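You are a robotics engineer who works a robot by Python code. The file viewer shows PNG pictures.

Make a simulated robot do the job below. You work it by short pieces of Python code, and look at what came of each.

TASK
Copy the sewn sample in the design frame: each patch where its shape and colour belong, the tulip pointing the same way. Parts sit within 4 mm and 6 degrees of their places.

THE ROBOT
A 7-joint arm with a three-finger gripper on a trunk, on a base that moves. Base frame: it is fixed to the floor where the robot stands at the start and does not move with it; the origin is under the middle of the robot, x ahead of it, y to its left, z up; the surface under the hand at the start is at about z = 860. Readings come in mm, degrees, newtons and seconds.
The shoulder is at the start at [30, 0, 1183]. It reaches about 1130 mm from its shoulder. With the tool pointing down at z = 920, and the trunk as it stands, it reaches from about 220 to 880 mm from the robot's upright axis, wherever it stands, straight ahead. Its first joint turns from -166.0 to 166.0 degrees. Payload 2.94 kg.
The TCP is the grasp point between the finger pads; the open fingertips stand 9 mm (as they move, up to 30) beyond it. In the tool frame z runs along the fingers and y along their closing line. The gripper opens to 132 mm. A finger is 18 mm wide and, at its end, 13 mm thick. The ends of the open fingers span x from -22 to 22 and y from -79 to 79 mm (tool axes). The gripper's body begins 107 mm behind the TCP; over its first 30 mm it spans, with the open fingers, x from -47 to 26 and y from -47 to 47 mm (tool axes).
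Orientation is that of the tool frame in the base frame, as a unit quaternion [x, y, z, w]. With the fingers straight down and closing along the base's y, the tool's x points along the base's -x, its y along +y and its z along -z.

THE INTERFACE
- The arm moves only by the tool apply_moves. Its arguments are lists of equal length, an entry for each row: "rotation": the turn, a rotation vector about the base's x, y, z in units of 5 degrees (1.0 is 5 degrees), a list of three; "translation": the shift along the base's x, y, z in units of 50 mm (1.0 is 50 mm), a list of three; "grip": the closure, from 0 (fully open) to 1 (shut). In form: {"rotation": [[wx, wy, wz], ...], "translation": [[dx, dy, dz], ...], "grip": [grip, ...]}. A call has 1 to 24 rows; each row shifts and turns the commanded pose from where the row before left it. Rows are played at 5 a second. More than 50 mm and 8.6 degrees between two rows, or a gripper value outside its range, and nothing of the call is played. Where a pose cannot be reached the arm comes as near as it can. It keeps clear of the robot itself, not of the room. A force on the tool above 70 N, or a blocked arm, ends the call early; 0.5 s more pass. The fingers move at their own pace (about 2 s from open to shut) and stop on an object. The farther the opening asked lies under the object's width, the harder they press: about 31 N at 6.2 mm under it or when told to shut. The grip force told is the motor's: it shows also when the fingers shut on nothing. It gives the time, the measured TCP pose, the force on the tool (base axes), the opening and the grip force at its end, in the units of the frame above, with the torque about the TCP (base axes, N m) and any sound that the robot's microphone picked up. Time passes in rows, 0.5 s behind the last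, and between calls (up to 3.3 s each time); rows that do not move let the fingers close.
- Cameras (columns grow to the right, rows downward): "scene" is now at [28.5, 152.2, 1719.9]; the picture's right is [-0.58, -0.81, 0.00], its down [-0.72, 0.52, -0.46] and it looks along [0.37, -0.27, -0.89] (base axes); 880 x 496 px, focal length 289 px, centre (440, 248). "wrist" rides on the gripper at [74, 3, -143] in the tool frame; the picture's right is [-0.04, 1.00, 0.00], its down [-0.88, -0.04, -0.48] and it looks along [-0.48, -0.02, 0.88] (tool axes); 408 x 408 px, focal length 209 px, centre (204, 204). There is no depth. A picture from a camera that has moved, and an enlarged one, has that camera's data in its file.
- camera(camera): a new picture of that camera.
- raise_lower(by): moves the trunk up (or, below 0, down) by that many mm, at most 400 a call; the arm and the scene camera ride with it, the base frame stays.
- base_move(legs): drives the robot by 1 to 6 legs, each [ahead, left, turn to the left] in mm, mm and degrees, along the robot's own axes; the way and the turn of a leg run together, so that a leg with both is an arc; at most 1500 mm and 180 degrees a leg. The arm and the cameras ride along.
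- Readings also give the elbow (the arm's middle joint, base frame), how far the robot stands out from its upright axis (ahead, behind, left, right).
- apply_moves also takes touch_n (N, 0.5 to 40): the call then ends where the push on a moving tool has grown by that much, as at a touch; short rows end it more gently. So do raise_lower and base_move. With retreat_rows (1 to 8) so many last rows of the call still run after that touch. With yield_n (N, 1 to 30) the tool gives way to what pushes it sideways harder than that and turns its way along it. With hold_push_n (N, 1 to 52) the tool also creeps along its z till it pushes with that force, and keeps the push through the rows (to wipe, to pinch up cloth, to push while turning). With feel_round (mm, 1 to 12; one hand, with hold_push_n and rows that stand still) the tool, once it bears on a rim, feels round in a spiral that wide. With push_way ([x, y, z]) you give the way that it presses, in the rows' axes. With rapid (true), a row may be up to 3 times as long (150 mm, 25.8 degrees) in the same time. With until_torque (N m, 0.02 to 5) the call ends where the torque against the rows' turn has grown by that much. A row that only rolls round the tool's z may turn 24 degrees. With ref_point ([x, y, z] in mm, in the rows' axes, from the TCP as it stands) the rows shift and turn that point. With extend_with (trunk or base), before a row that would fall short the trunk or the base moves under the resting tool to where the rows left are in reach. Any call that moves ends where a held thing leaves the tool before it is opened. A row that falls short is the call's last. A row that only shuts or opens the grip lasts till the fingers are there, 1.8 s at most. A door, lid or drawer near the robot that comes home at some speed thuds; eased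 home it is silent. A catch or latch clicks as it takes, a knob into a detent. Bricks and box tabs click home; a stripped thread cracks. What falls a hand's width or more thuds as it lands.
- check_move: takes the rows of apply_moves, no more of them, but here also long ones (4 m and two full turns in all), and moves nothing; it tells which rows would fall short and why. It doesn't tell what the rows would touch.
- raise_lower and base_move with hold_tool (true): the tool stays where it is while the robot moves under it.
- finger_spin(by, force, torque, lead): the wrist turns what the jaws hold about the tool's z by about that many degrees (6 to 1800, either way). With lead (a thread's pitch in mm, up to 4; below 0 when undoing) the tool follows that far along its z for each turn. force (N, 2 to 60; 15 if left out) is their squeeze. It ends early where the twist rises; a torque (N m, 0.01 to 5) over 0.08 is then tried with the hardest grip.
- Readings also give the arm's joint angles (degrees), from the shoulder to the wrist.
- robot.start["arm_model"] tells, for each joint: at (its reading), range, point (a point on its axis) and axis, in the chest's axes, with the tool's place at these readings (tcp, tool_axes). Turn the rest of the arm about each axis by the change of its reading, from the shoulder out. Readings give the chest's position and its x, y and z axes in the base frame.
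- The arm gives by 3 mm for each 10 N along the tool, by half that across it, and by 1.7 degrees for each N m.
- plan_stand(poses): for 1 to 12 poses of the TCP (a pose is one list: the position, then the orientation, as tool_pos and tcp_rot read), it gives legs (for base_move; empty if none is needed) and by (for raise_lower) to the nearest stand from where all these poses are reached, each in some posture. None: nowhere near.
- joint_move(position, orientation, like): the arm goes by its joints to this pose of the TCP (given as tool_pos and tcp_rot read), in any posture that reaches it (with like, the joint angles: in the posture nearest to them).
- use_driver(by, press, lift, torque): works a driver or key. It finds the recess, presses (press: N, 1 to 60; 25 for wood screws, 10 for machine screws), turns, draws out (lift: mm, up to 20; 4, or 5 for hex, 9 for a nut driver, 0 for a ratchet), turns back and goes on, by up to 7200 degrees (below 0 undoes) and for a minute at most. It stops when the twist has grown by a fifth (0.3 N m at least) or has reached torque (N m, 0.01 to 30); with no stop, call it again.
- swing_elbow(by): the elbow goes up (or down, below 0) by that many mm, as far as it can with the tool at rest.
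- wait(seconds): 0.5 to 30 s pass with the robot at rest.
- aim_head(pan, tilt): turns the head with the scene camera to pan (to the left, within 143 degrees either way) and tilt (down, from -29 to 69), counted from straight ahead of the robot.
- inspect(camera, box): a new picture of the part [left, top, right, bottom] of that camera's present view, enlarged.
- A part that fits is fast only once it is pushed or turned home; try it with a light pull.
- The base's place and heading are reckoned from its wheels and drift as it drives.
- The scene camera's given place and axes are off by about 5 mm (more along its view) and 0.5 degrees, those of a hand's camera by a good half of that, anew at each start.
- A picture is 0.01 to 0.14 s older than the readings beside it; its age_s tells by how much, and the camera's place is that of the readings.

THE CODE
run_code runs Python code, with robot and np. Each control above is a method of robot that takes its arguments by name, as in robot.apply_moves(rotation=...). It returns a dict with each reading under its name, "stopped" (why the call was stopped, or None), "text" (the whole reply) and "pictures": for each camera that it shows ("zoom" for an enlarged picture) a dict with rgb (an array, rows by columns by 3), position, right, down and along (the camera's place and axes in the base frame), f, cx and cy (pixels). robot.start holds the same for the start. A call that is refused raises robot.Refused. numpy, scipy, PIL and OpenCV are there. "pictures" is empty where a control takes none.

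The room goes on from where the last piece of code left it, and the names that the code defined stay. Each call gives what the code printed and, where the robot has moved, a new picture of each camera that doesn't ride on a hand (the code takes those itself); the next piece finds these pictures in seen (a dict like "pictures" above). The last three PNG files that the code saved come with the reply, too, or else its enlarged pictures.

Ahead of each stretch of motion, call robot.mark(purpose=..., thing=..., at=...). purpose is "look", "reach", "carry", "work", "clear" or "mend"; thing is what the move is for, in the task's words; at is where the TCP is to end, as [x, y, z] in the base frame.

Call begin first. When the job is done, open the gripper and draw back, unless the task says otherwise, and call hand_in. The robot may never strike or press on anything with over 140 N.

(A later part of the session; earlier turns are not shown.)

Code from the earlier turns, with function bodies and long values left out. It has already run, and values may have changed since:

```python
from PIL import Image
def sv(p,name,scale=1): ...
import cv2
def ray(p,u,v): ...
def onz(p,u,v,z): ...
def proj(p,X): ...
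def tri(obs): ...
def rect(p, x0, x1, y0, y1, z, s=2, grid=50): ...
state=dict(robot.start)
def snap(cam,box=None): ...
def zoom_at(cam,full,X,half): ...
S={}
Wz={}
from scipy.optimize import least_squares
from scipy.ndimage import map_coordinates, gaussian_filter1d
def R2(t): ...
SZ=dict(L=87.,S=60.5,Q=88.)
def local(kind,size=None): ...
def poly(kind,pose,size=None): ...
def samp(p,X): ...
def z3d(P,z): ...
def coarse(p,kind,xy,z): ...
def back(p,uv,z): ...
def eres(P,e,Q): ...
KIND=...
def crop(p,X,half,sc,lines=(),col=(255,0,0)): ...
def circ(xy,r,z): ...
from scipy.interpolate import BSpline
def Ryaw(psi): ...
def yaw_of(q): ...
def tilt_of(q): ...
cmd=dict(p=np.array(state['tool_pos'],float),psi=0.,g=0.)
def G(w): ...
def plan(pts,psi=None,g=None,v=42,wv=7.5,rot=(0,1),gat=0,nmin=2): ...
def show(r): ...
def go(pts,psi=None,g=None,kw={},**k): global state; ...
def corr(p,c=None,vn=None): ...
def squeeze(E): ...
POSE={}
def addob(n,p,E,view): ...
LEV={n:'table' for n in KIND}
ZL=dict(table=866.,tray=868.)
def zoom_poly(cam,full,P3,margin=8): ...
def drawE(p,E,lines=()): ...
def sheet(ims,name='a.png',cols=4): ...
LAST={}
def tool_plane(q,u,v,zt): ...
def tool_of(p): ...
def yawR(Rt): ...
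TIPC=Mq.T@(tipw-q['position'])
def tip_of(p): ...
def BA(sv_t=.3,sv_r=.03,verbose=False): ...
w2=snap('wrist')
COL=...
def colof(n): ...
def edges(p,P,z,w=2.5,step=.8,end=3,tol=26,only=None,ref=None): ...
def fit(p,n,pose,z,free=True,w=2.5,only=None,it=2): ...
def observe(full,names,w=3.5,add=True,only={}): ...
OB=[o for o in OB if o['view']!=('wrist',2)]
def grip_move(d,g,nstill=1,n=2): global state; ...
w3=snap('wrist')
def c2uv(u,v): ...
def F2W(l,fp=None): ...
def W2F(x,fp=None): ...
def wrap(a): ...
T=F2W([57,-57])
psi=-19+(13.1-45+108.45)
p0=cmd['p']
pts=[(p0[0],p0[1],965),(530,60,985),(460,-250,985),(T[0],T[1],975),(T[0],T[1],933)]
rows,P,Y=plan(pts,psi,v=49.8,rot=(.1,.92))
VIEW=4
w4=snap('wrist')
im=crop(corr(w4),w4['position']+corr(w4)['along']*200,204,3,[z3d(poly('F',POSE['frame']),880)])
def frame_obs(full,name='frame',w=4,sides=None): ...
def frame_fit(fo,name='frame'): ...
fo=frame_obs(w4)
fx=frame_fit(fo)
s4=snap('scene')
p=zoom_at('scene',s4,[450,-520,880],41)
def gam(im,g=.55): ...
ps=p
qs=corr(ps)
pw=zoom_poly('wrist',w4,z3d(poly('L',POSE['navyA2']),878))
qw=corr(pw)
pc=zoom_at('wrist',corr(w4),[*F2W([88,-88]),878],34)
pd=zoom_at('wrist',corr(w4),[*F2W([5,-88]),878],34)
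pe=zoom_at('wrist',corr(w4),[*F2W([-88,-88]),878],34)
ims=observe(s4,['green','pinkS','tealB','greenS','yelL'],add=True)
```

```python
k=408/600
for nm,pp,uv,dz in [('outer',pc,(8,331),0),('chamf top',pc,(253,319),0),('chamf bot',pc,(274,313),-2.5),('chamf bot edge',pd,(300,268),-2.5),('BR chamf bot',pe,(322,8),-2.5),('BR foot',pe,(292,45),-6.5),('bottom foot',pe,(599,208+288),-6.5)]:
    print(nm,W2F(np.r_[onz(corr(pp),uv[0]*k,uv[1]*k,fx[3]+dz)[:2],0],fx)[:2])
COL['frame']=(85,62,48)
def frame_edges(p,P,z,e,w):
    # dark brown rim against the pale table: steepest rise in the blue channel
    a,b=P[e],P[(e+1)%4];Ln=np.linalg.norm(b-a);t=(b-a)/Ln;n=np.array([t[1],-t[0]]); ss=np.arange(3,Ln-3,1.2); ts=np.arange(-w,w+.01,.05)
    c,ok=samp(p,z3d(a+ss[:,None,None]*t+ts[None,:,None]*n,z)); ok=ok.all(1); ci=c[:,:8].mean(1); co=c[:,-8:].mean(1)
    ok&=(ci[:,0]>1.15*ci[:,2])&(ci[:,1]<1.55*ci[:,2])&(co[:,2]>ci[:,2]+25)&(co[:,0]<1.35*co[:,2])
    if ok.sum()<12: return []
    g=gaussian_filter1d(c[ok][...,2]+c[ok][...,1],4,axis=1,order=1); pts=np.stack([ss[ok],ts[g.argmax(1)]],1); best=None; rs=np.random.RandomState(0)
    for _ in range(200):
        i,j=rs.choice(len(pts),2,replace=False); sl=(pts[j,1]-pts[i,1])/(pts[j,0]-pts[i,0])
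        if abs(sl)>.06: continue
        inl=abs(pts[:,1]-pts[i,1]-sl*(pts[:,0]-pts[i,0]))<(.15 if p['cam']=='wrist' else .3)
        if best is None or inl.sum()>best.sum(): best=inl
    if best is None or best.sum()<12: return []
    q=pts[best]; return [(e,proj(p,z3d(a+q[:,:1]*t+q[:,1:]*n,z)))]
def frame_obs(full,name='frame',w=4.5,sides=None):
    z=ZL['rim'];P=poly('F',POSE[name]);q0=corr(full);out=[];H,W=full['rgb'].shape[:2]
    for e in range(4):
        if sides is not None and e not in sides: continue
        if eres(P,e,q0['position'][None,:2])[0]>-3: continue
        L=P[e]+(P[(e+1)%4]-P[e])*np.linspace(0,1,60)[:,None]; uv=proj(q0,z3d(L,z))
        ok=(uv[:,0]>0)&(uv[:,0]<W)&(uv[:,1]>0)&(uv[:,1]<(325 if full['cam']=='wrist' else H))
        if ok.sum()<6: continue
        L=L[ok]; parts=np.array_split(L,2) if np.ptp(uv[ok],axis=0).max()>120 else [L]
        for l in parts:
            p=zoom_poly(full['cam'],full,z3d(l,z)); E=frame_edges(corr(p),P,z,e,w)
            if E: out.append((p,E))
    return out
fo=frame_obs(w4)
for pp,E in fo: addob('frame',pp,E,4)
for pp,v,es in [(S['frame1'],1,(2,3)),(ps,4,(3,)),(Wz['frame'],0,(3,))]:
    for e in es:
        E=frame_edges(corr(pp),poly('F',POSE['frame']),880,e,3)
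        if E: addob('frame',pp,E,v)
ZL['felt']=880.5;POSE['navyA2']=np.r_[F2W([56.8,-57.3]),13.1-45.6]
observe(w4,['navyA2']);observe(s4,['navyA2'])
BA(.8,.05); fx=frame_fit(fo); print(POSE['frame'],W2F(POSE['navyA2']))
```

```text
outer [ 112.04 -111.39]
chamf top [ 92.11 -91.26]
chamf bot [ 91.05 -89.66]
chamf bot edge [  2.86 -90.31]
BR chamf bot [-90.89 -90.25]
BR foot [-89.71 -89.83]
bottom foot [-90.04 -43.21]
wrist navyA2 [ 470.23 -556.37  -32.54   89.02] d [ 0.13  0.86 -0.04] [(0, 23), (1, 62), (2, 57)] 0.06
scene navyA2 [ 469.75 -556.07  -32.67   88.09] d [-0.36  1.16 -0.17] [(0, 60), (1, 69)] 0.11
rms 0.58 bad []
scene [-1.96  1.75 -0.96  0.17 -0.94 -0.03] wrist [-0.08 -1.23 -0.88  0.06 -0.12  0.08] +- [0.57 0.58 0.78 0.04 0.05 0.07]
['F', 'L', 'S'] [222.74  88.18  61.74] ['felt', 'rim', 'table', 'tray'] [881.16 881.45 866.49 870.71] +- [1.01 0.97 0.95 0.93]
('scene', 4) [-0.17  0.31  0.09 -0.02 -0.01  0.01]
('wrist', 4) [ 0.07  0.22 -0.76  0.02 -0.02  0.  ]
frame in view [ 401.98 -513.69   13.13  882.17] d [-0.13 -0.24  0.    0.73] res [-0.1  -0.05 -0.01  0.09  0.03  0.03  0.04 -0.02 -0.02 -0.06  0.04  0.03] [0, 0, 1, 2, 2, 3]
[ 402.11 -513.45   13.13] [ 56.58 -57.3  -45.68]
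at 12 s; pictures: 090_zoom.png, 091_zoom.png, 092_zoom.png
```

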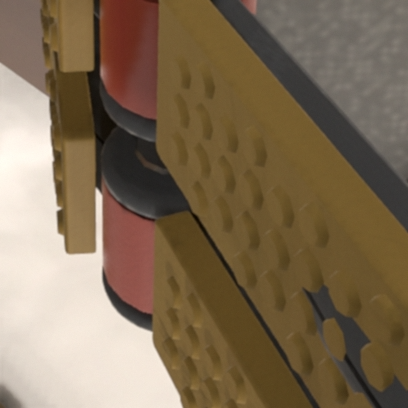

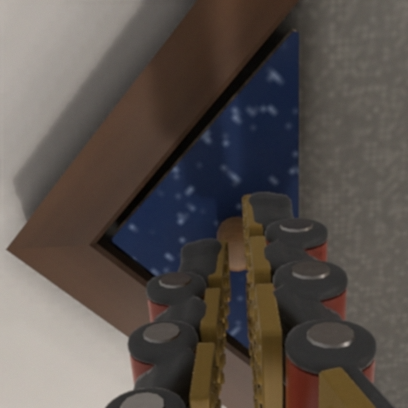

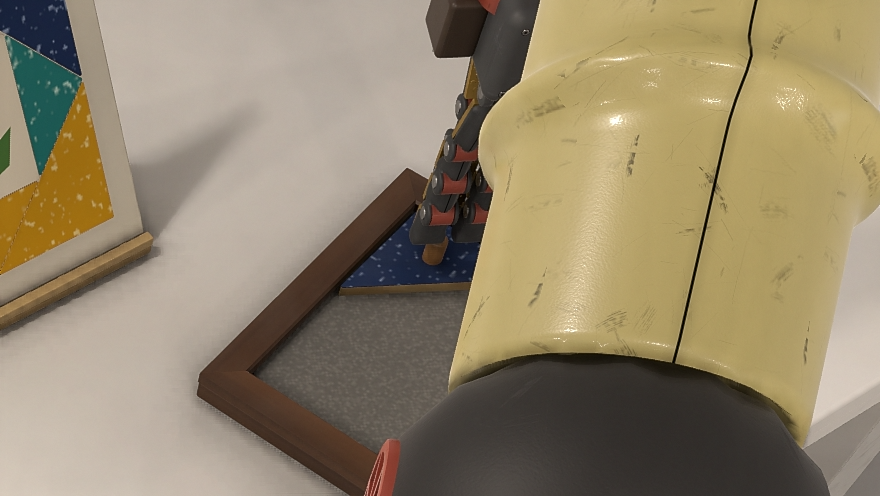

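```python
cmd['psi']=yaw_of(state['tcp_rot'])
def rows_do(R,**kw):
    # R: list of (dx,dy,dz,dyaw,grip)
    global state
    R=np.array(R,float)
    r=robot.apply_moves(translation=(R[:,:3]/50).tolist(),rotation=[[0,0,float(a/5)] for a in R[:,3]],grip=R[:,4].tolist(),**kw); state=r
    cmd['p']=cmd['p']+R[:,:3].sum(0); cmd['psi']+=R[:,3].sum(); cmd['g']=float(R[-1,4])
    if r['stopped']: cmd['p']=np.array(r['tool_pos'],float); cmd['psi']+=wrap(yaw_of(r['tcp_rot'])-cmd['psi'])
    show(r); return r
tip=tip_of(w4); d=np.r_[F2W([56.6,-57.3],fx),fx[3]+2.8]-tip; print(d)
sl=R2(13.13)@[60.4-56.6,-60.4+57.3]
robot.mark(purpose='mend',thing='large navy triangle patch that slipped: slide it into the top right corner',at=[*F2W([60.5,-60.5]),913])
go_=G(26)
r=rows_do([(0,0,0,0,go_),(d[0],d[1],d[2]*.4,0,go_),(0,0,d[2]*.4,0,go_),(0,0,d[2]*.2,0,go_),(0,0,0,0,1),(0,0,0,0,1),(sl[0]/2,sl[1]/2,0,.33,1),(sl[0]/2,sl[1]/2,0,.33,1)])
def check(n,guess,others=(),zrel=None,add=True,w=3.5):
    global VIEW,wv,fx,HELD
    VIEW+=1; wv=snap('wrist'); fo=frame_obs(wv); fx=frame_fit(fo); tip=tip_of(wv)
    if add:
        for pp,E in fo: addob('frame',pp,E,VIEW)
    z=tip[2]-3.2 if zrel is None else fx[3]+zrel
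    x=np.r_[tip[:2],fx[2]+guess[2]] if zrel is None else np.r_[F2W(guess[:2],fx),fx[2]+guess[2]]
    pp=zoom_poly('wrist',wv,z3d(poly(KIND[n],x),z)); q=corr(pp)
    x,E,rms=fit(q,n,x,z,w=w); x1=x.copy(); z1_=z
    if len(E)>=3:
        z=q['position'][2]-(q['position'][2]-z)*SZ[KIND[n]]/x[3]
        x[:2]=q['position'][:2]+(x[:2]-q['position'][:2])*SZ[KIND[n]]/x[3]
    loc=W2F(x,fx); HELD=dict(loc=loc,h=z-fx[3],tip=W2F(np.r_[tip[:2],0],fx)[:2],tiph=tip[2]-fx[3])
    print(n,'in frame',loc,'top over rim %.2f'%(z-fx[3]),'| tip',HELD['tip'],'tip over rim %.2f, over piece %.2f'%(tip[2]-fx[3],tip[2]-z),'| at assumed z',W2F(x1,fx),[(e,len(u)) for e,u in E],round(rms,2))
    ims=[wv['rgb'],gam(drawE(pp,E),.7)]
    for m in others:
        zz=fx[3]-.3; g=np.r_[F2W(W2F(POSE[m])[:2],fx),POSE[m][2]]; p2=zoom_poly('wrist',wv,z3d(poly(KIND[m],g),zz))
        try:
            xx,E2,rms=fit(corr(p2),m,g,zz,w=2); print('  ',m,W2F(xx,fx),round(xx[3],2),[(e,len(u)) for e,u in E2]); ims.append(gam(drawE(p2,E2),.7))
        except Exception as ex: print(m,'not seen')
    sheet(ims,cols=3); Image.open('a.png').resize((int(min(3,len(ims))*408*1.4),int(408*1.4*((len(ims)+2)//3))),Image.BICUBIC).save('a.png')
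    return loc
check('navyA2',(60,-60,-45))
```

```text
[  0.12  -0.64 -21.06]
stop None | t 15.7 pos [473.3, -560.8, 914.9] cmd [ 474.13 -559.29  914.04] yaw 57.90/58.05 tilt [-0.23  0.66] F [-0.4, 1.7, -0.9] T [0.05, 0.04, -0.09] w 10.7 ff 31.1 J [51.8, 41.2, 21.6, 66.6, 0.2, 50.9, -109.7]
frame in view [ 401.63 -514.68   13.21  882.13] d [-0.48 -1.23  0.09  0.68] res [ 0.02  0.01 -0.02 -0.02  0.01  0.02 -0.01  0.02] [0, 0, 1, 3]
navyA2 in frame [ 58.66 -59.73 -44.18] top over rim 0.10 | tip [ 59.49 -59.81] tip over rim 2.51, over piece 2.41 | at assumed z [ 58.91 -59.5  -44.18] [(0, 28), (1, 16), (2, 60)] 0.05
at 16 s; pictures: scene, a.png
```

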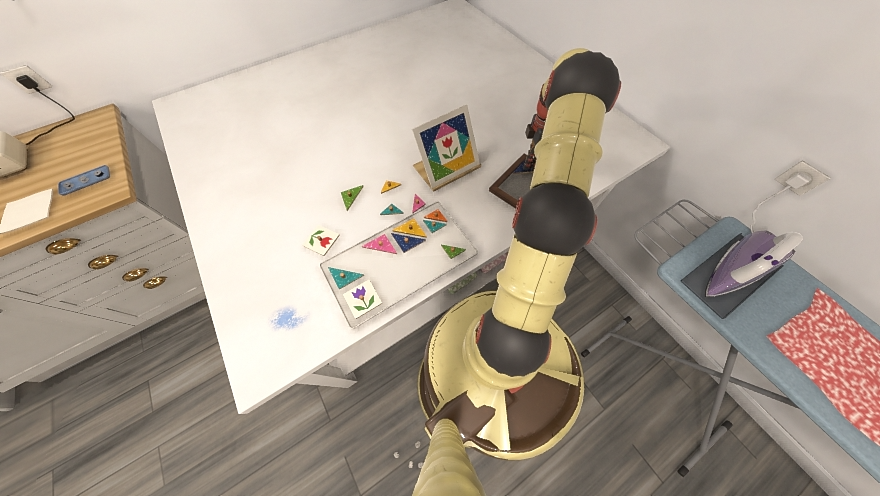

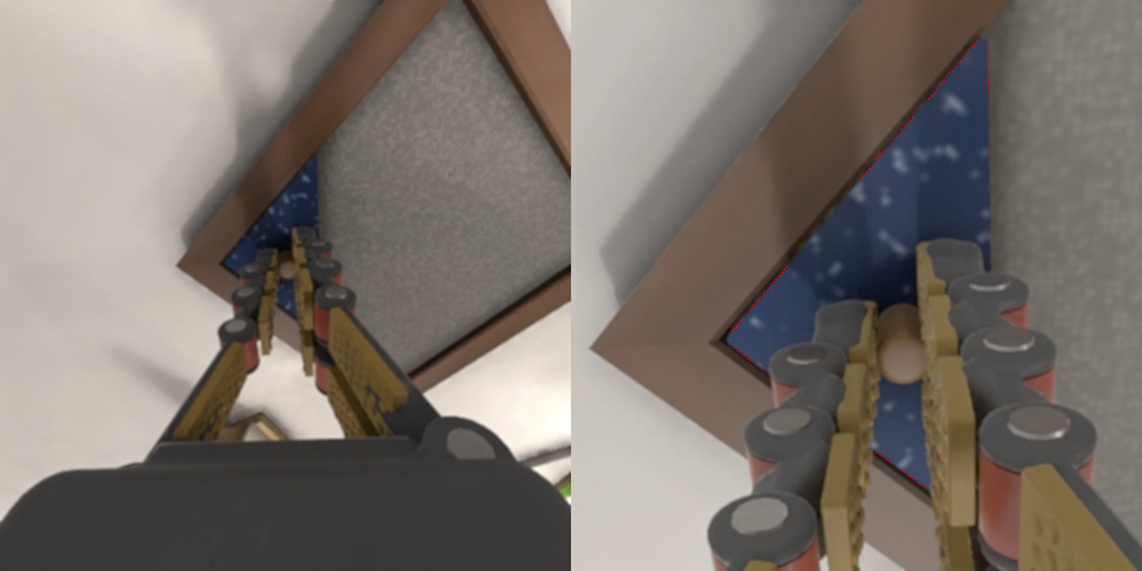

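```python
print(np.degrees(tool_of(wv)[1][:2,2]),np.degrees(tool_of(w4)[1][:2,2]),np.degrees(tool_of(w3)[1][:2,2]),np.degrees(tool_of(w2)[1][:2,2]))
sl=R2(13.13)@[1.8,-0.4]
r=rows_do([(sl[0],sl[1],0,-.8,1),(0,0,0,0,1),(0,0,0,0,G(28))])
check('navyA2',(60,-60,-45),zrel=-.2); print(np.degrees(tool_of(wv)[1][:2,2]))
pc=zoom_at('wrist',corr(wv),[*F2W([85,-85],fx),880],34); pd=zoom_at('wrist',corr(wv),[*F2W([15,-88],fx),880],34)
Image.fromarray(np.hstack([gam(cv2.resize(k['rgb'],(600,600),interpolation=cv2.INTER_CUBIC)) for k in (pc,pd)])).save('b.png')
```

```text
[-0.21  0.46] [-0.09  0.19] [-0.2  -0.18] [-0.12 -0.13]
stop None | t 17.4 pos [475.0, -559.1, 914.8] cmd [ 475.97 -559.28  914.04] yaw 57.23/57.25 tilt [-0.01  0.26] F [0.2, 0.8, 0.2] T [0.02, -0.02, -0.01] w 28.3 ff 0.1 J [51.6, 40.8, 21.7, 66.9, 0.4, 50.5, -109.2]
frame in view [ 402.01 -513.34   13.18  881.54] d [-0.1   0.11  0.05  0.09] res [ 0.05  0.02 -0.01 -0.06 -0.05  0.01  0.03  0.03] [0, 0, 3, 3]
navyA2 in frame [ 60.33 -61.51 -45.06] top over rim 0.35 | tip [ 61.61 -60.05] tip over rim 3.77, over piece 3.42 | at assumed z [ 60.5  -61.36 -45.06] [(0, 48), (1, 28), (2, 71)] 0.05
[0.11 0.39]
at 17 s; pictures: scene, a.png, b.png
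```

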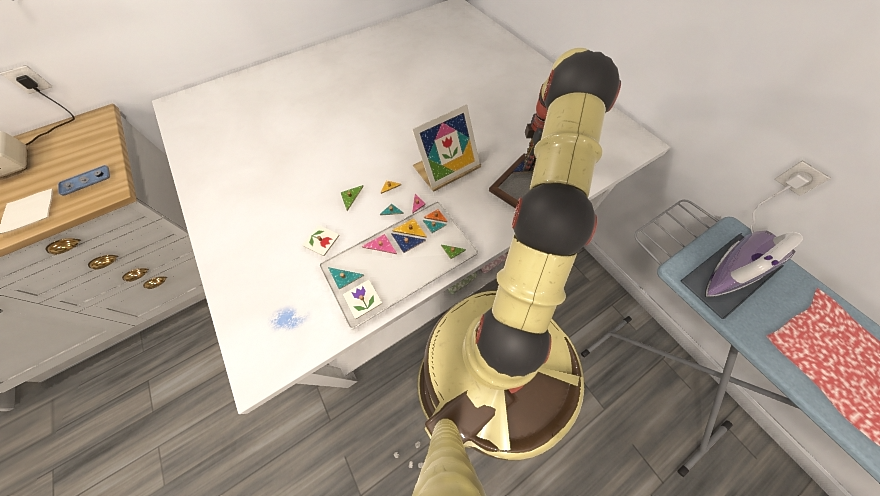

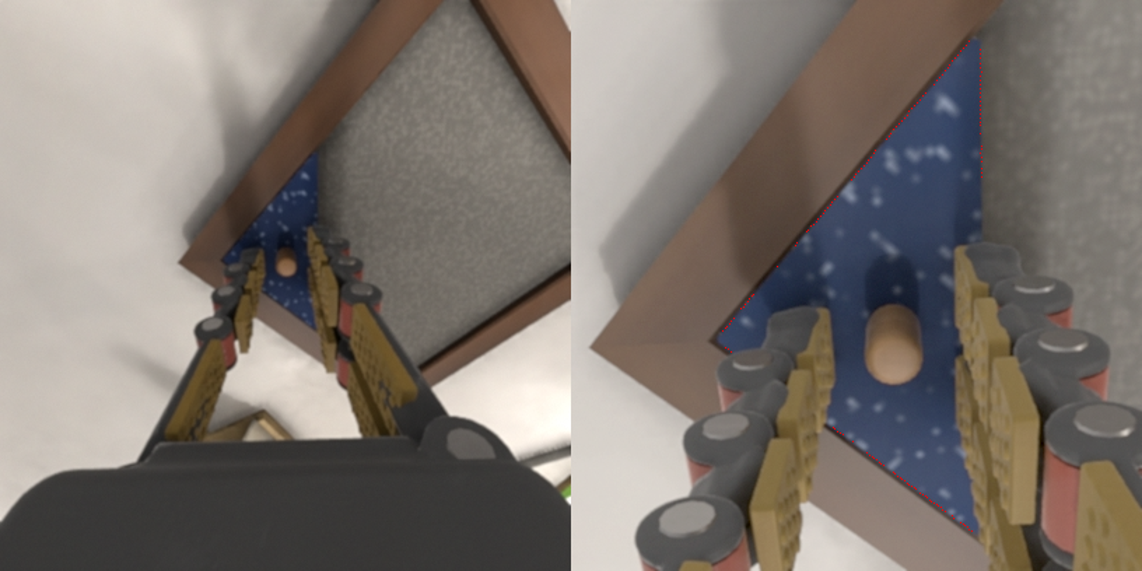

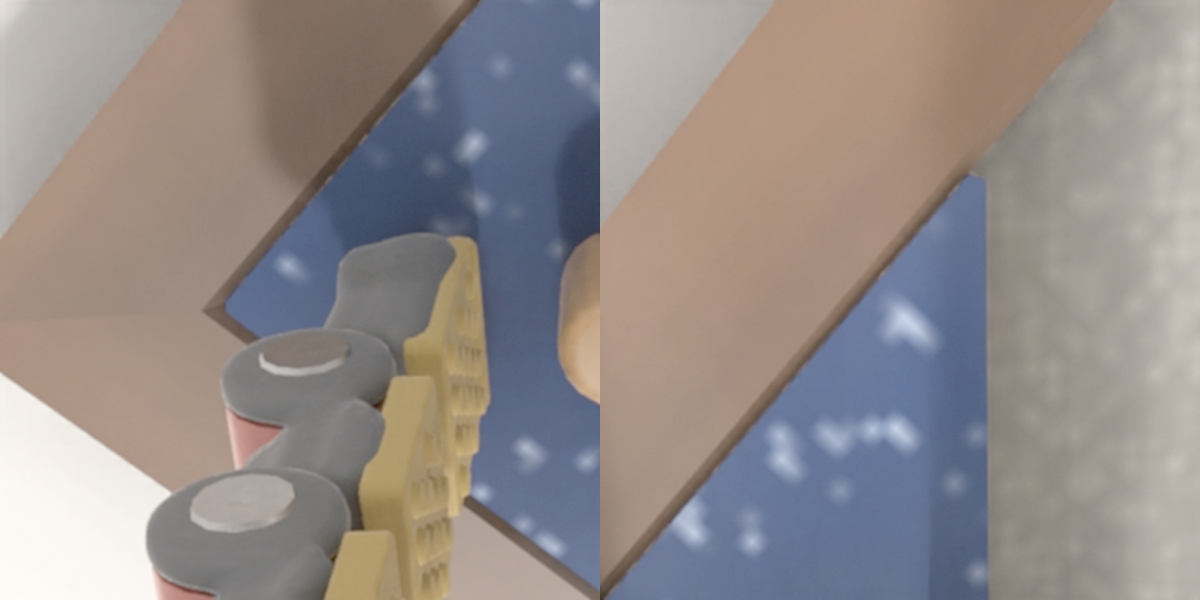

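```python
def plan(pts,psi=None,g=None,v=47,wv=8.3,acc=10,rs=(25,15),gs=0):
    C=np.array([cmd['p']]+[np.array(q,float) for q in pts]); k=min(2,len(C)-1)
    kn=np.r_[np.zeros(k),np.linspace(0,1,len(C)-k+1),np.ones(k)]
    D=BSpline(kn,C,k)(np.linspace(0,1,800)); s=np.r_[0,np.cumsum(np.linalg.norm(np.diff(D,axis=0),axis=1))]+np.arange(800)*1e-9; L=s[-1]
    psi=cmd['psi'] if psi is None else psi; g=cmd['g'] if g is None else g
    def prof(t,a):
        t=np.clip(t,0,1); return np.where(t<a,t*t/(2*a),np.where(t>1-a,1-a-(1-t)**2/(2*a),t-a/2))/(1-a)
    for n in range(2,60):
        disc=n*n-4*L/acc
        if disc<0: continue
        a=max((n-np.sqrt(disc))/2,min(n/2,v/acc*.8))/n; t=np.linspace(0,1,n+1); tt=np.linspace(0,1,400)
        P=np.stack([np.interp(prof(t,a)*L,s,D[:,i]) for i in range(3)],-1)
        t0,t1=(np.interp([rs[0],L-rs[1]],prof(tt,a)*L,tt) if L>100 else (0,1))
        Y=cmd['psi']+(psi-cmd['psi'])*prof((t-t0)/(t1-t0),min(.3,1./n))
        if np.linalg.norm(np.diff(P,axis=0),axis=1).max()<=v and abs(np.diff(Y)).max()<=wv: break
    rows=dict(translation=(np.diff(P,axis=0)/50).tolist(),rotation=[[0,0,float(d/5)] for d in np.diff(Y)],grip=[float(g if prof(t,a)[i]*L>=gs else cmd['g']) for i in range(n)])
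    return rows,P,Y
def arc(end,via=(),zc=975,h0=12,h1=18):
    p=cmd['p']; return [(p[0],p[1],p[2]+h0),(p[0],p[1],zc)]+[(x,y,zc+5) for x,y in via]+[(end[0],end[1],zc),(end[0],end[1],end[2]+h1),tuple(end)]
ZOFF=29.0   # commanded z minus fingertip z
def at_pick(n,others=()):
    global VIEW,wv
    VIEW+=1; wv=snap('wrist'); ims=observe(wv,[n]+list(others)); x=LAST[n]; q=corr(wv); tip=tip_of(wv); k=SZ[KIND[n]]/x[3]
    c=q['position']+(np.r_[x[:2],ZL[LEV[n]]]-q['position'])*k; d=c-tip; print('knob - tip',d,'angle rel. to hand',wrap(x[2]-yawR(tool_of(wv)[1])))
    sheet([wv['rgb']]+ims); return d,wrap(x[2]-yawR(tool_of(wv)[1]))
OB=[o for o in OB if o['n']!='navyA2']; POSE['navyA2']=np.r_[F2W([60.6,-61]),13.13-45]; observe(wv,['navyA2'],w=2)
BA(.8,.13)
e=[*POSE['navyB'][:2],ZL['tray']+3.3+ZOFF]; print(e)
robot.mark(purpose='reach',thing='large navy triangle patch in the tray',at=e)
r=go(arc(e,zc=970),65)
d,rel=at_pick('navyB',['yelL','pinkL','tealB'])
```

```text
wrist navyA2 [ 474.91 -559.2   -31.85   88.58] d [-0.07 -0.1   0.02] [(0, 49), (1, 23), (2, 70)] 0.05
rms 0.53 bad []
scene [-2.07  1.68 -0.49  0.15 -0.93 -0.04] wrist [ 0.   -1.29 -0.95  0.06 -0.09  0.07] +- [0.57 0.58 0.78 0.06 0.07 0.08]
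['F', 'L', 'S'] [224.7   88.14  61.73] ['felt', 'rim', 'table', 'tray'] [882.05 880.54 866.15 870.4 ] +- [1.15 1.04 0.95 0.94]
('wrist', 5) [ 0.23  0.42 -0.12  0.03  0.02 -0.02]
('wrist', 6) [ 0.04 -0.01 -0.   -0.03  0.03  0.01]
[np.float64(477.1997880741854), np.float64(-17.215949592759358), np.float64(902.6980505259346)]
stop None | t 22.3 pos [478.4, -15.1, 903.9] cmd [477.2  -17.22 902.7 ] yaw 64.93/65.00 tilt [-0.22  0.13] F [-0.2, 0.8, -0.1] T [0.04, 0.01, 0.01] w 28.3 ff 0.1 J [2.1, 8.3, 38.7, 106.8, 0.6, 26.2, -67.6]
wrist navyB [477.01 -16.83 132.53  87.97] d [-0.19  0.38  0.19] [(0, 41), (1, 47), (2, 34)] 0.04
wrist yelL [512.73 -56.13 -47.51  88.25] d [0.11 0.17 0.09] [(0, 84), (1, 80), (2, 88)] 0.05
wrist pinkL [518.05  59.29 -47.57  88.43] d [-0.14  0.58  0.08] [(0, 79), (1, 91), (2, 60)] 0.03
wrist tealB [ 476.69 -126.66  132.46   61.88] d [0.14 0.03 0.1 ] [(0, 35), (1, 60), (2, 57)] 0.04
knob - tip [-0.96 -2.36 -3.86] angle rel. to hand 67.5479143661488
at 22 s; pictures: scene, a.png
```

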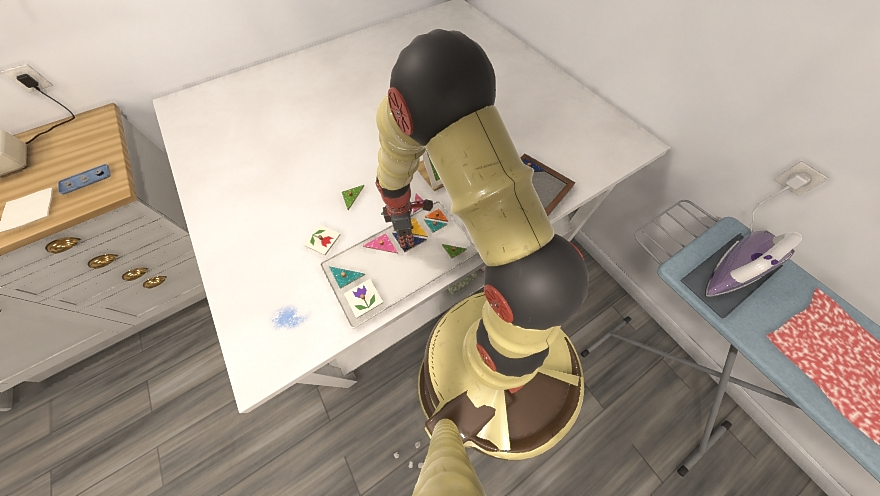

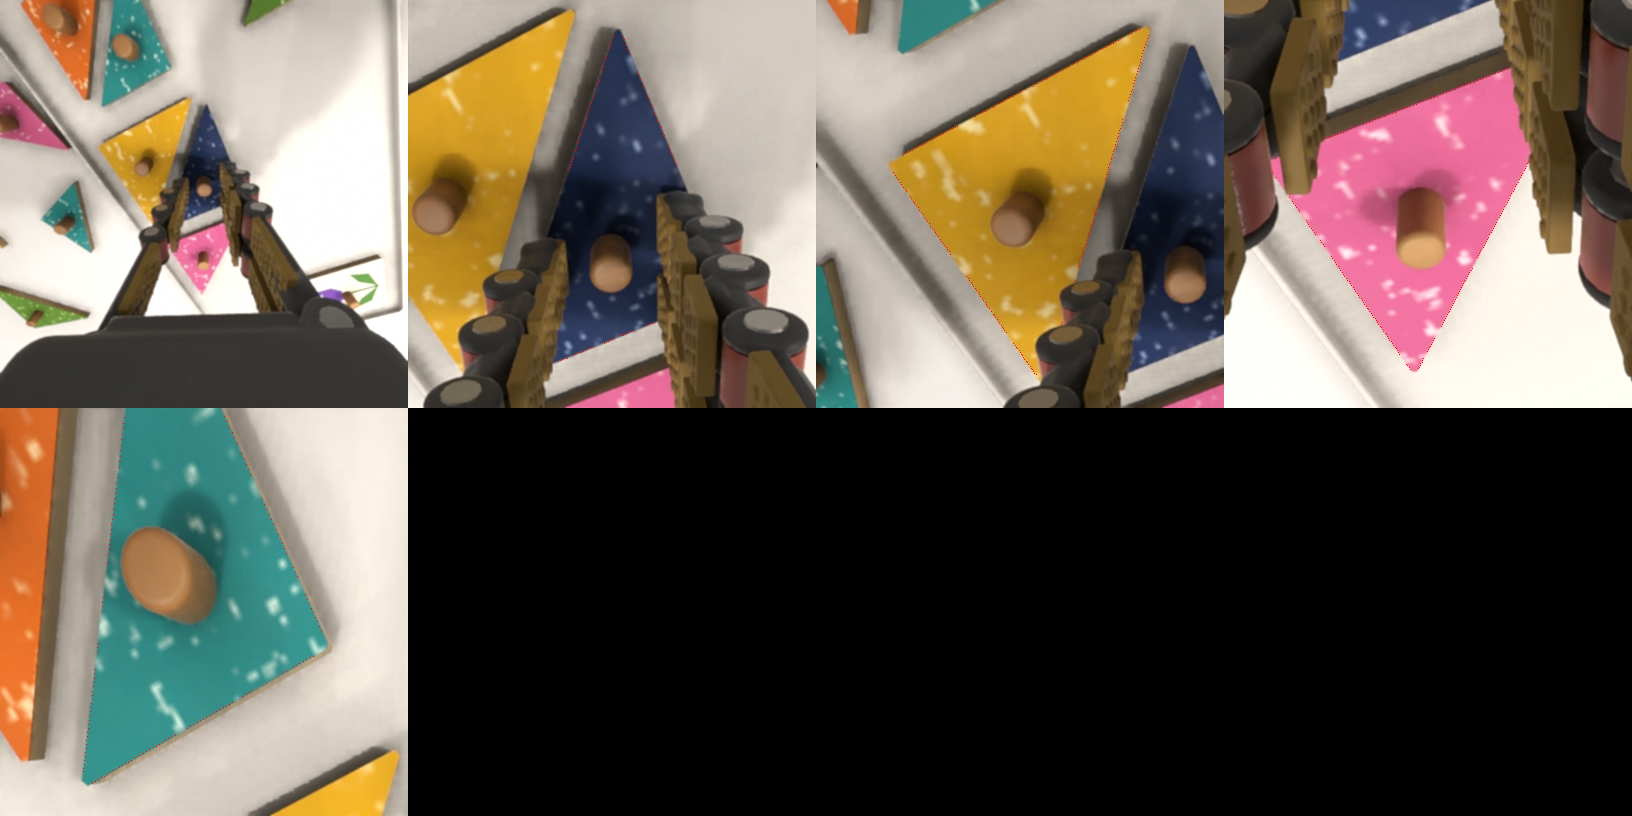

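```python
SZ['F']=223.;ZL['rim']=881.2;ZL['felt']=881.1;POSE['frame']=np.array([402.1,-513.6,13.13]);POSE['navyA2']=np.r_[F2W([60.7,-61]),13.13-45]
PLACED=['navyA2']
def carry(d,rel,tgt,via=(),zc=975,zh=928,turn=None,gain=.75,**k):
    global state
    a=np.radians(cmd['psi']+90); dd=np.r_[gain*d[:2]-.6*np.array([np.cos(a),np.sin(a)]),np.clip((d[2]+3.1)*.8,-2,1)]
    psi=POSE['frame'][2]+tgt[2]-rel; dpsi=wrap(psi-cmd['psi'])
    if turn is not None and np.sign(dpsi)!=turn: dpsi+=360*turn
    keep=dict(cmd); cmd['p']=cmd['p']+dd; cmd['g']=1.
    rows,P,Y=plan(arc([*F2W(tgt[:2]),zh],via,zc,h0=20,h1=8),cmd['psi']+dpsi,rs=(35,20),**k); cmd.update(keep)
    R=[(*dd,0,1),(0,0,0,0,1)]+[(*dp,dy,1) for dp,dy in zip(np.diff(P,axis=0),np.diff(Y))]; print('rows',len(R),'turn',dpsi)
    if len(R)>24: rows_do(R[:2]); R=R[2:]
    return rows_do(R)
def frame_obs2(full,w=4.5):
    P=poly('F',POSE['frame']);q0=corr(full);out=[];H,W=full['rgb'].shape[:2]
    for e in range(4):
        o=eres(P,e,q0['position'][None,:2])[0]; z=ZL['rim'] if o<2 else 860.5
        L=P[e]+(P[(e+1)%4]-P[e])*np.linspace(0,1,60)[:,None]; uv=proj(q0,z3d(L,z))
        ok=(uv[:,0]>0)&(uv[:,0]<W)&(uv[:,1]>0)&(uv[:,1]<(325 if full['cam']=='wrist' else H))
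        if ok.sum()<6: continue
        L=L[ok]; parts=np.array_split(L,2) if np.ptp(uv[ok],axis=0).max()>120 else [L]
        for l in parts:
            p=zoom_poly(full['cam'],full,z3d(l,z)); E=frame_edges(corr(p),P,z,e,w)
            if E: out.append(dict(n='frame',p=p,E=E,z=z,P=P,w=1 if o<2 else .25))
    return out
def locate(full,refs):
    L=frame_obs2(full)
    def solve(L):
        f=lambda v:np.concatenate([eres(o['P'],e,back(corr(o['p'],None,v),uv,o['z']))*wt*o['w']/.1 for o in L for e,uv,wt in squeeze(o['E'])]+[v/[1,1,1,.15,.15,.2]])
        return least_squares(f,np.zeros(6),loss='soft_l1',f_scale=2,diff_step=None)
    r=solve(L); ims=[]
    for m in refs:
        z=ZL['felt']; P=poly(KIND[m],POSE[m]); uv=proj(corr(full),z3d(P,z))
        if (uv[:,1]<0).all() or (uv[:,0]<0).all() or (uv[:,0]>full['rgb'].shape[1]).all(): continue
        p=zoom_poly(full['cam'],full,z3d(P,z))
        try: x,E,rms=fit(corr(p,None,r.x),m,POSE[m],z,free=False,w=2)
        except Exception: continue
        print('   ',m,W2F(x),'was',W2F(POSE[m]),[(e,len(u)) for e,u in E],round(rms,2)); LAST[m]=x; L.append(dict(n=m,p=p,E=E,z=z,P=P,w=.3))
    r=solve(L); print('view fix',r.x,'res',[(o['E'][0][0],float(np.mean(eres(o['P'],o['E'][0][0],back(corr(o['p'],None,r.x),o['E'][0][1],o['z']))).round(2))) for o in L if o['n']=='frame'])
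    return r.x,L
def check(n,guess,down=False,w=3.5):
    global VIEW,wv,vn,HELD,Lv
    VIEW+=1; wv=snap('wrist'); vn,Lv=locate(wv,PLACED); q=corr(wv,None,vn); tip=q['position']+np.stack([q['right'],q['down'],q['along']],1)@TIPC
    z=ZL['felt'] if down else tip[2]-3.2
    x=np.r_[F2W(guess[:2]) if down else tip[:2],POSE['frame'][2]+guess[2]]
    pp=zoom_poly('wrist',wv,z3d(poly(KIND[n],x),z)); q=corr(pp,None,vn)
    x,E,rms=fit(q,n,x,z,w=w); x1=fit(q,n,x,z,free=False,w=2)[0]
    if len(E)>=3:
        k=SZ[KIND[n]]/x[3]; z=q['position'][2]-(q['position'][2]-z)*k; x[:2]=q['position'][:2]+(x[:2]-q['position'][:2])*k
    HELD=dict(loc=(W2F(x)+W2F(x1))/2,h=z-ZL['felt'],tip=W2F(np.r_[tip[:2],0])[:2],tiph=tip[2]-ZL['felt'],x1=x1[:3],p=pp,E=E)
    HELD['loc'][2]=W2F(x)[2]
    print(n,'in frame',W2F(x),'over its seat %.2f'%HELD['h'],'| tip',HELD['tip'],'tip over seat top %.2f, over piece %.2f'%(HELD['tiph'],tip[2]-z),'| at assumed z',W2F(x1),[(e,len(u)) for e,u in E],round(rms,2),'| tip-cmd',tip-cmd['p'])
    Image.fromarray(np.hstack([wv['rgb'],gam(drawE(pp,E),.7)])).resize((1428,714),Image.BICUBIC).save('a.png')
robot.mark(purpose='carry',thing='large navy triangle patch to the top left corner of the design frame',at=[*F2W([60.7,60.7]),913])
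r=carry(d,rel,(58.7,58.7,45))
check('navyB',(58.7,58.7,45))
```

```text
rows 18 turn -74.4179143661488
stop None | t 27.0 pos [445.9, -440.7, 927.6] cmd [ 445.93 -443.1   928.  ] yaw -9.52/-9.42 tilt [ 0.1  -0.24] F [0.0, 0.9, -0.4] T [0.03, -0.03, 0.03] w 10.3 ff 31.0 J [46.9, 24.3, 29.9, 84.7, 0.2, 40.7, -37.6]
    navyA2 [ 60.76 -60.88 -45.02] was [ 60.7 -61.  -45. ] [(0, 81), (1, 133), (2, 86)] 0.09
view fix [-0.19 -1.04 -1.2   0.05 -0.03 -0.02] res [(0, 0.0), (0, -0.0), (2, 0.01), (3, -0.0), (3, -0.0)]
navyB in frame [60.39 60.2  45.35] over its seat 11.03 | tip [60.26 58.98] tip over seat top 17.50, over piece 6.47 | at assumed z [59.58 60.06 44.71] [(0, 39), (1, 49), (2, 11)] 0.07 | tip-cmd [  1.45   0.62 -29.4 ]
at 27 s; pictures: scene, a.png
```

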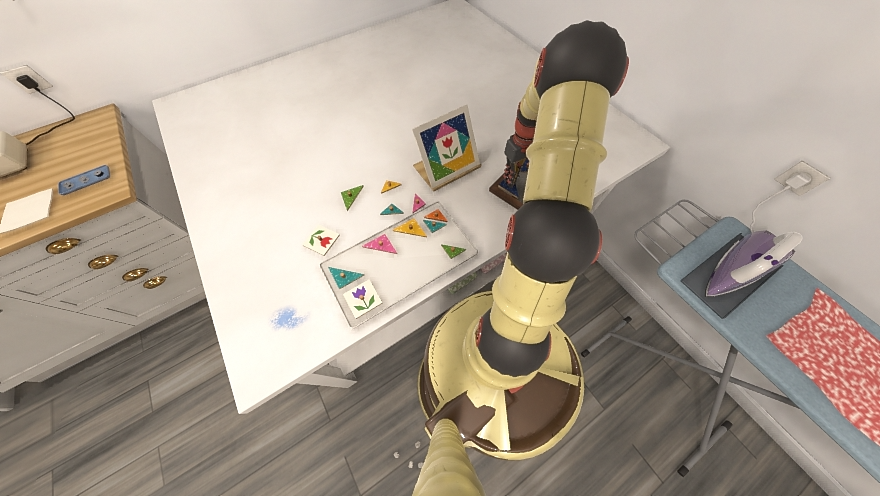

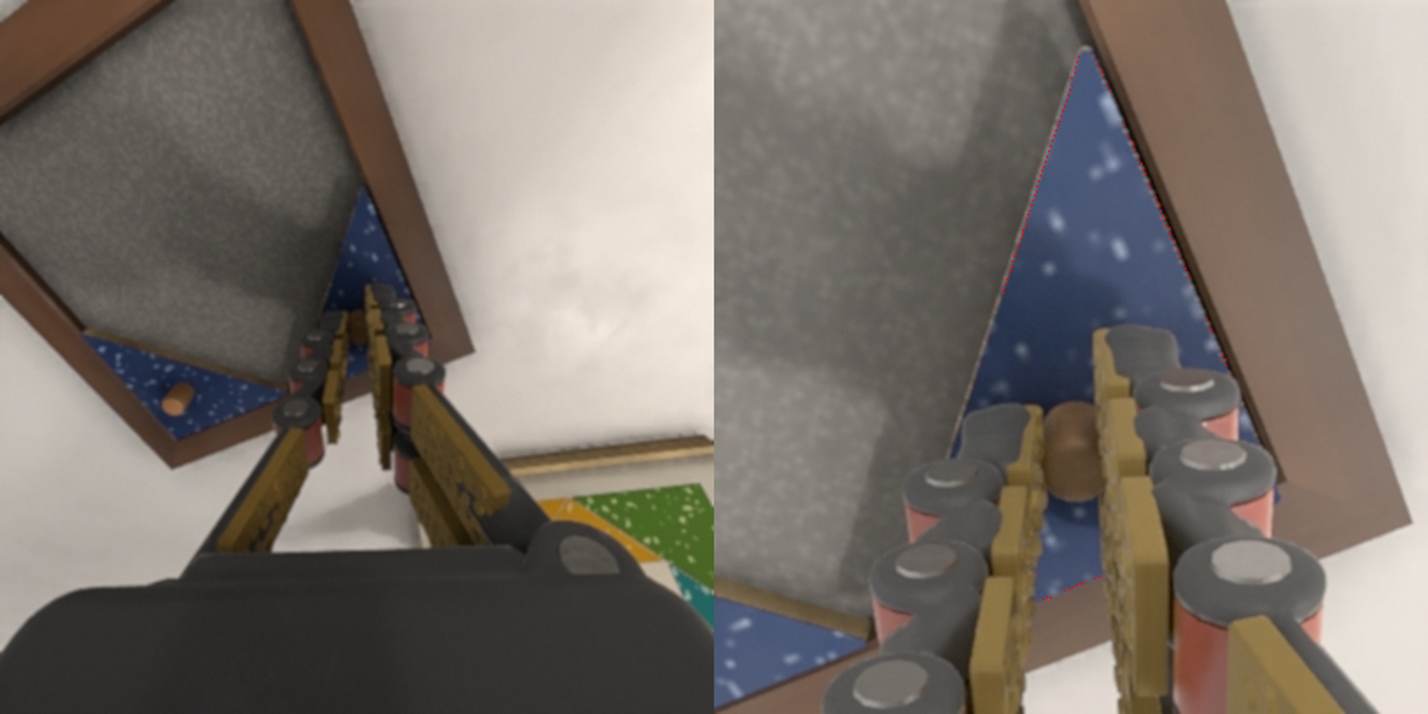

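```python
s_=snap('scene'); ps=zoom_at('scene',corr(s_),[446,-443,895],41); qs=corr(ps)
pk=zoom_at('wrist',corr(wv,None,vn),[*F2W([60,59.5]),898],34); qk=corr(pk,None,vn)
ims=[]
for loc,z in [((59.7,59.8,45),ZL['felt']+14.3),((60.39,60.2,45.35),ZL['felt']+11.0)]:
    x=np.r_[F2W(loc[:2]),13.13+loc[2]];P=poly('L',x); Ls=[circ(x,6,z),circ(x,6,z+16),z3d(P,z),z3d(P,z-6.3)]
    ims.append(np.hstack([gam(crop(qk,[*F2W([60,59.5]),898],175,2,Ls)),gam(crop(qs,[446,-443,895],87.5,4,Ls))]))
Image.fromarray(np.vstack(ims)).save('a.png')
```

```text
at 27 s; pictures: a.png
```

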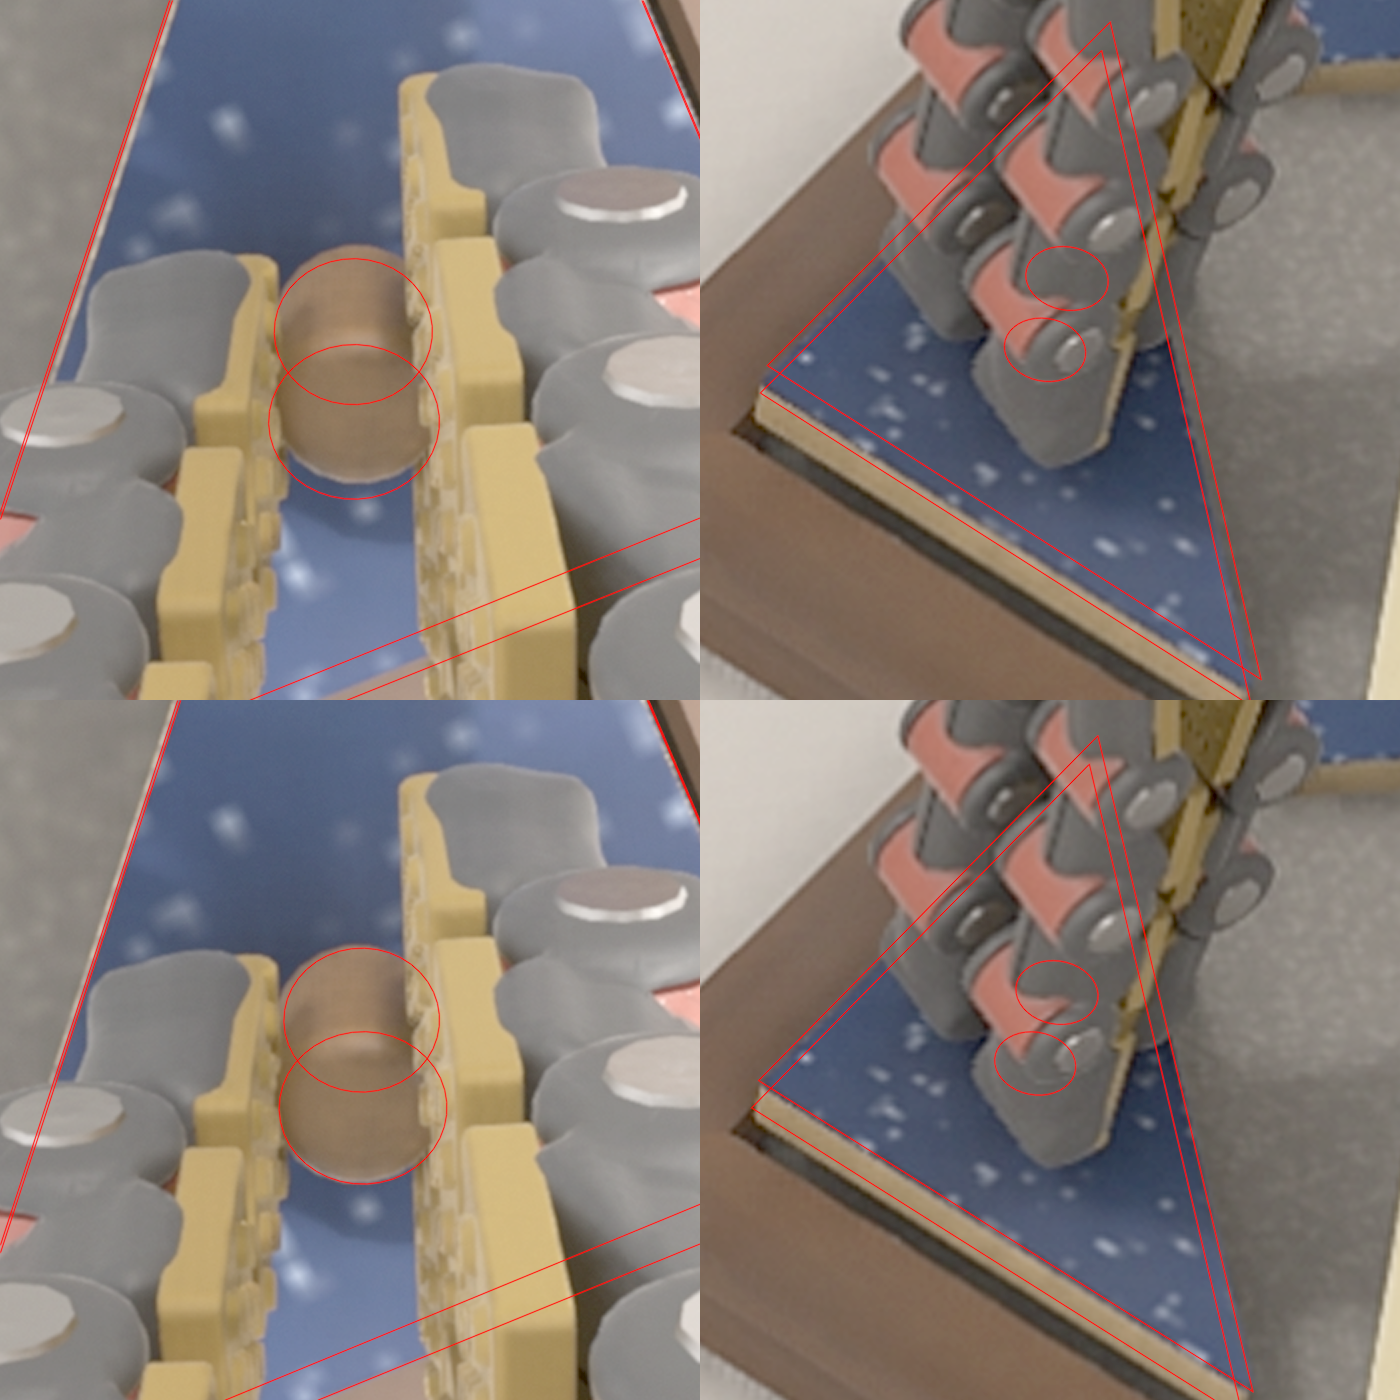

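```python
def lower(loc,tgt,h,touch=5):
    s=R2(POSE['frame'][2])@(np.array(tgt[:2])-loc[:2]); a=wrap(tgt[2]-loc[2]); print('shift',s,a,-h)
    return rows_do([(s[0],s[1],-h*.3,a,1),(0,0,-h*.3,0,1),(0,0,-h*.25,0,1),(0,0,-h*.15,0,1)],touch_n=touch)
r=lower(np.array([60.39,60.2,45.35]),(60.3,60.3,45),10.8)
check('navyB',(60.3,60.3,45),down=True)
```

```text
shift [-0.11  0.08] -0.3499999999999943 -10.8
stop None | t 28.3 pos [443.8, -441.7, 918.0] cmd [ 445.82 -443.02  917.2 ] yaw -10.10/-9.77 tilt [ 0.23 -0.02] F [0.6, 0.2, -0.8] T [0.0, 0.02, 0.0] w 10.3 ff 30.3 J [46.9, 25.0, 30.3, 84.5, 0.2, 39.8, -37.1]
    navyA2 [ 60.73 -60.84 -45.04] was [ 60.7 -61.  -45. ] [(0, 70), (1, 129), (2, 87)] 0.1
view fix [ 0.02 -0.3  -0.13  0.06  0.09 -0.04] res [(0, 0.0), (0, -0.01), (2, 0.01), (3, 0.01), (3, -0.01)]
navyB in frame [59.8  60.9  44.94] over its seat 0.31 | tip [59.51 59.7 ] tip over seat top 7.26, over piece 6.95 | at assumed z [59.87 60.92 45.01] [(0, 42), (1, 52), (2, 10)] 0.05 | tip-cmd [  0.67   1.08 -28.84]
at 28 s; pictures: scene, a.png
```

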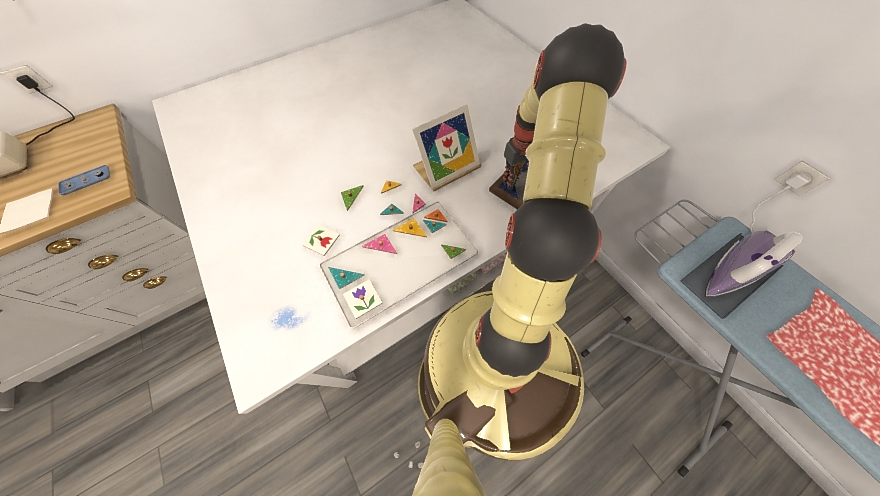

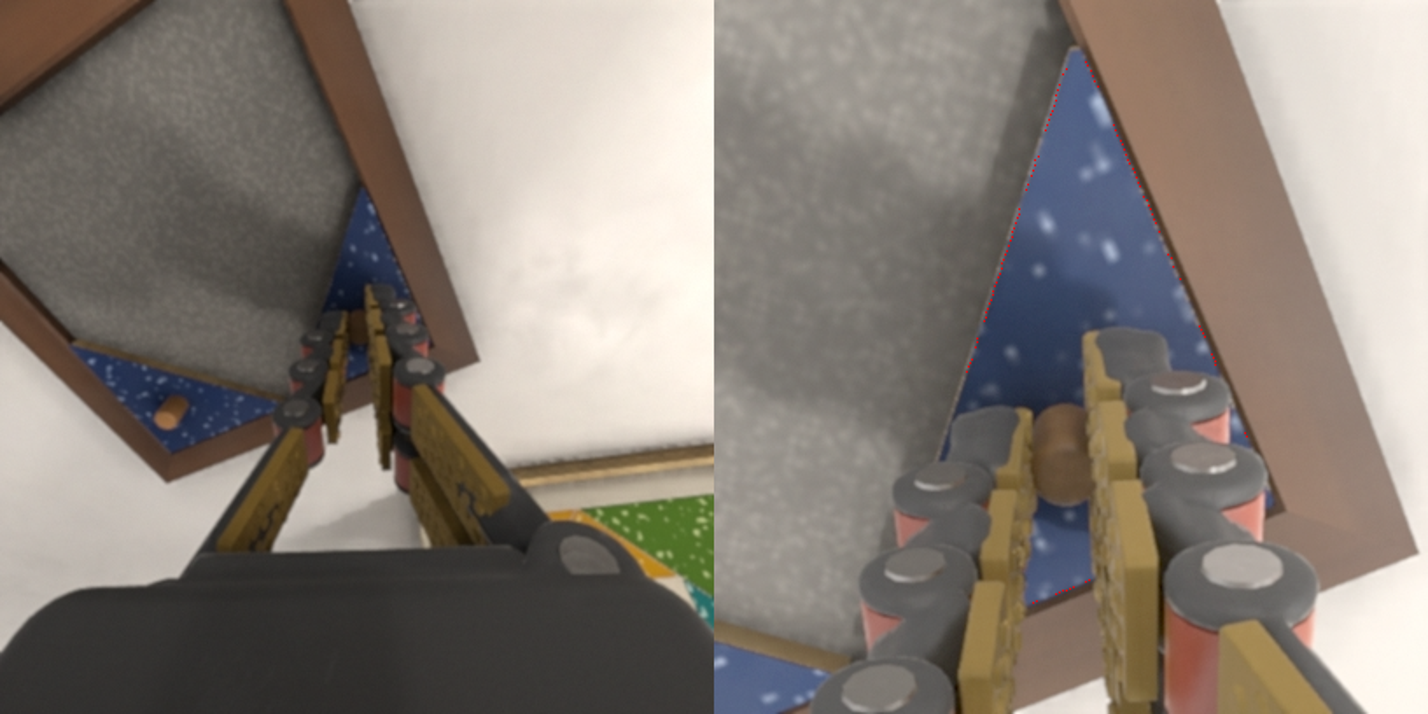

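```python
def release_and_reach(n,tgt,nxt,psi,label,via=(),wopen=28,zc=972,dz=None,xy=None):
    loc=HELD['loc']; s=R2(POSE['frame'][2])@(np.array(tgt[:2])-loc[:2]); a=wrap(tgt[2]-loc[2]); dz=-np.clip(HELD['h'],0,1.5) if dz is None else dz
    print('nudge',s,a,dz); R=[]
    if np.linalg.norm(s)>.45 or abs(a)>.4 or dz<-.7: R.append((s[0],s[1],dz,a,1))
    R.append((0,0,0,0,G(wopen))); rows_do(R)
    check(n,tgt,down=True)
    m=n+'2'; KIND[m]=KIND[n];LEV[m]='felt';POSE[m]=HELD['x1'].copy(); PLACED.append(m)
    ok=np.linalg.norm(HELD['loc'][:2]-np.array(tgt[:2]))<1.5 and abs(wrap(HELD['loc'][2]-tgt[2]))<1.2 and abs(HELD['h'])<1.5
    import shutil; shutil.copy('a.png','b.png')
    if not ok: print('NOT OK, staying'); return None
    return reach(nxt,psi,label,via,zc)
def reach(nxt,psi,label,via=(),zc=972,wopen=28):
    e=[*POSE[nxt][:2],ZL[LEV[nxt]]+3.1+ZOFF]
    robot.mark(purpose='reach',thing=label,at=[float(k) for k in e])
    return go(arc(e,via,zc),psi,G(wopen),gs=30,v=49)
r=release_and_reach('navyB',(60.8,60.9,45),'green',-35,'large green triangle patch',via=[(490,-170)])
if r: d,rel=at_pick('green',['tealA','yelS'])
```

```text
nudge [0.94 0.21] 0.05572505134131234 -0.3079963450162495
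stop None | t 29.4 pos [447.0, -441.4, 916.6] cmd [ 446.76 -442.82  916.89] yaw -10.10/-9.71 tilt [ 0.11 -0.01] F [-0.3, 0.2, -0.5] T [0.0, -0.03, 0.01] w 28.4 ff 0.0 J [46.9, 25.1, 30.3, 84.4, 0.2, 39.8, -37.1]
    navyA2 [ 60.77 -60.86 -44.99] was [ 60.7 -61.  -45. ] [(0, 48), (1, 116), (2, 87)] 0.1
view fix [-0.81 -0.1  -0.14  0.03  0.04 -0.03] res [(0, -0.0), (0, -0.0), (2, 0.01), (3, -0.0), (3, -0.0)]
navyB in frame [60.56 60.97 45.05] over its seat -0.36 | tip [60.23 60.05] tip over seat top 6.29, over piece 6.65 | at assumed z [60.42 60.95 44.97] [(0, 40), (1, 45), (2, 35)] 0.06 | tip-cmd [  0.36   1.38 -29.5 ]
stop None | t 34.5 pos [763.2, 49.8, 898.4] cmd [763.8   48.29 898.25] yaw -34.91/-35.00 tilt [ 0.04 -0.25] F [-0.8, 0.2, 0.0] T [0.0, -0.03, -0.02] w 28.4 ff 0.1 J [-3.9, 44.3, 22.0, 62.0, -0.2, 51.3, 38.9]
wrist green [763.2   46.88  32.87  88.53] d [-0.6  -1.41  0.01] [(0, 48), (1, 69), (2, 47)] 0.04
wrist tealA [618.04 -44.27 -31.24  62.24] d [-1.21 -1.86  0.02] [(0, 57), (1, 31), (2, 8)] 0.03
wrist yelS [718.44 -95.23  -6.75  62.06] d [-0.5  -2.25 -0.04] [(0, 64), (1, 84), (2, 51)] 0.04
knob - tip [-1.27 -1.5  -1.83] angle rel. to hand 67.86078796505544
at 35 s; pictures: scene, b.png, a.png
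```

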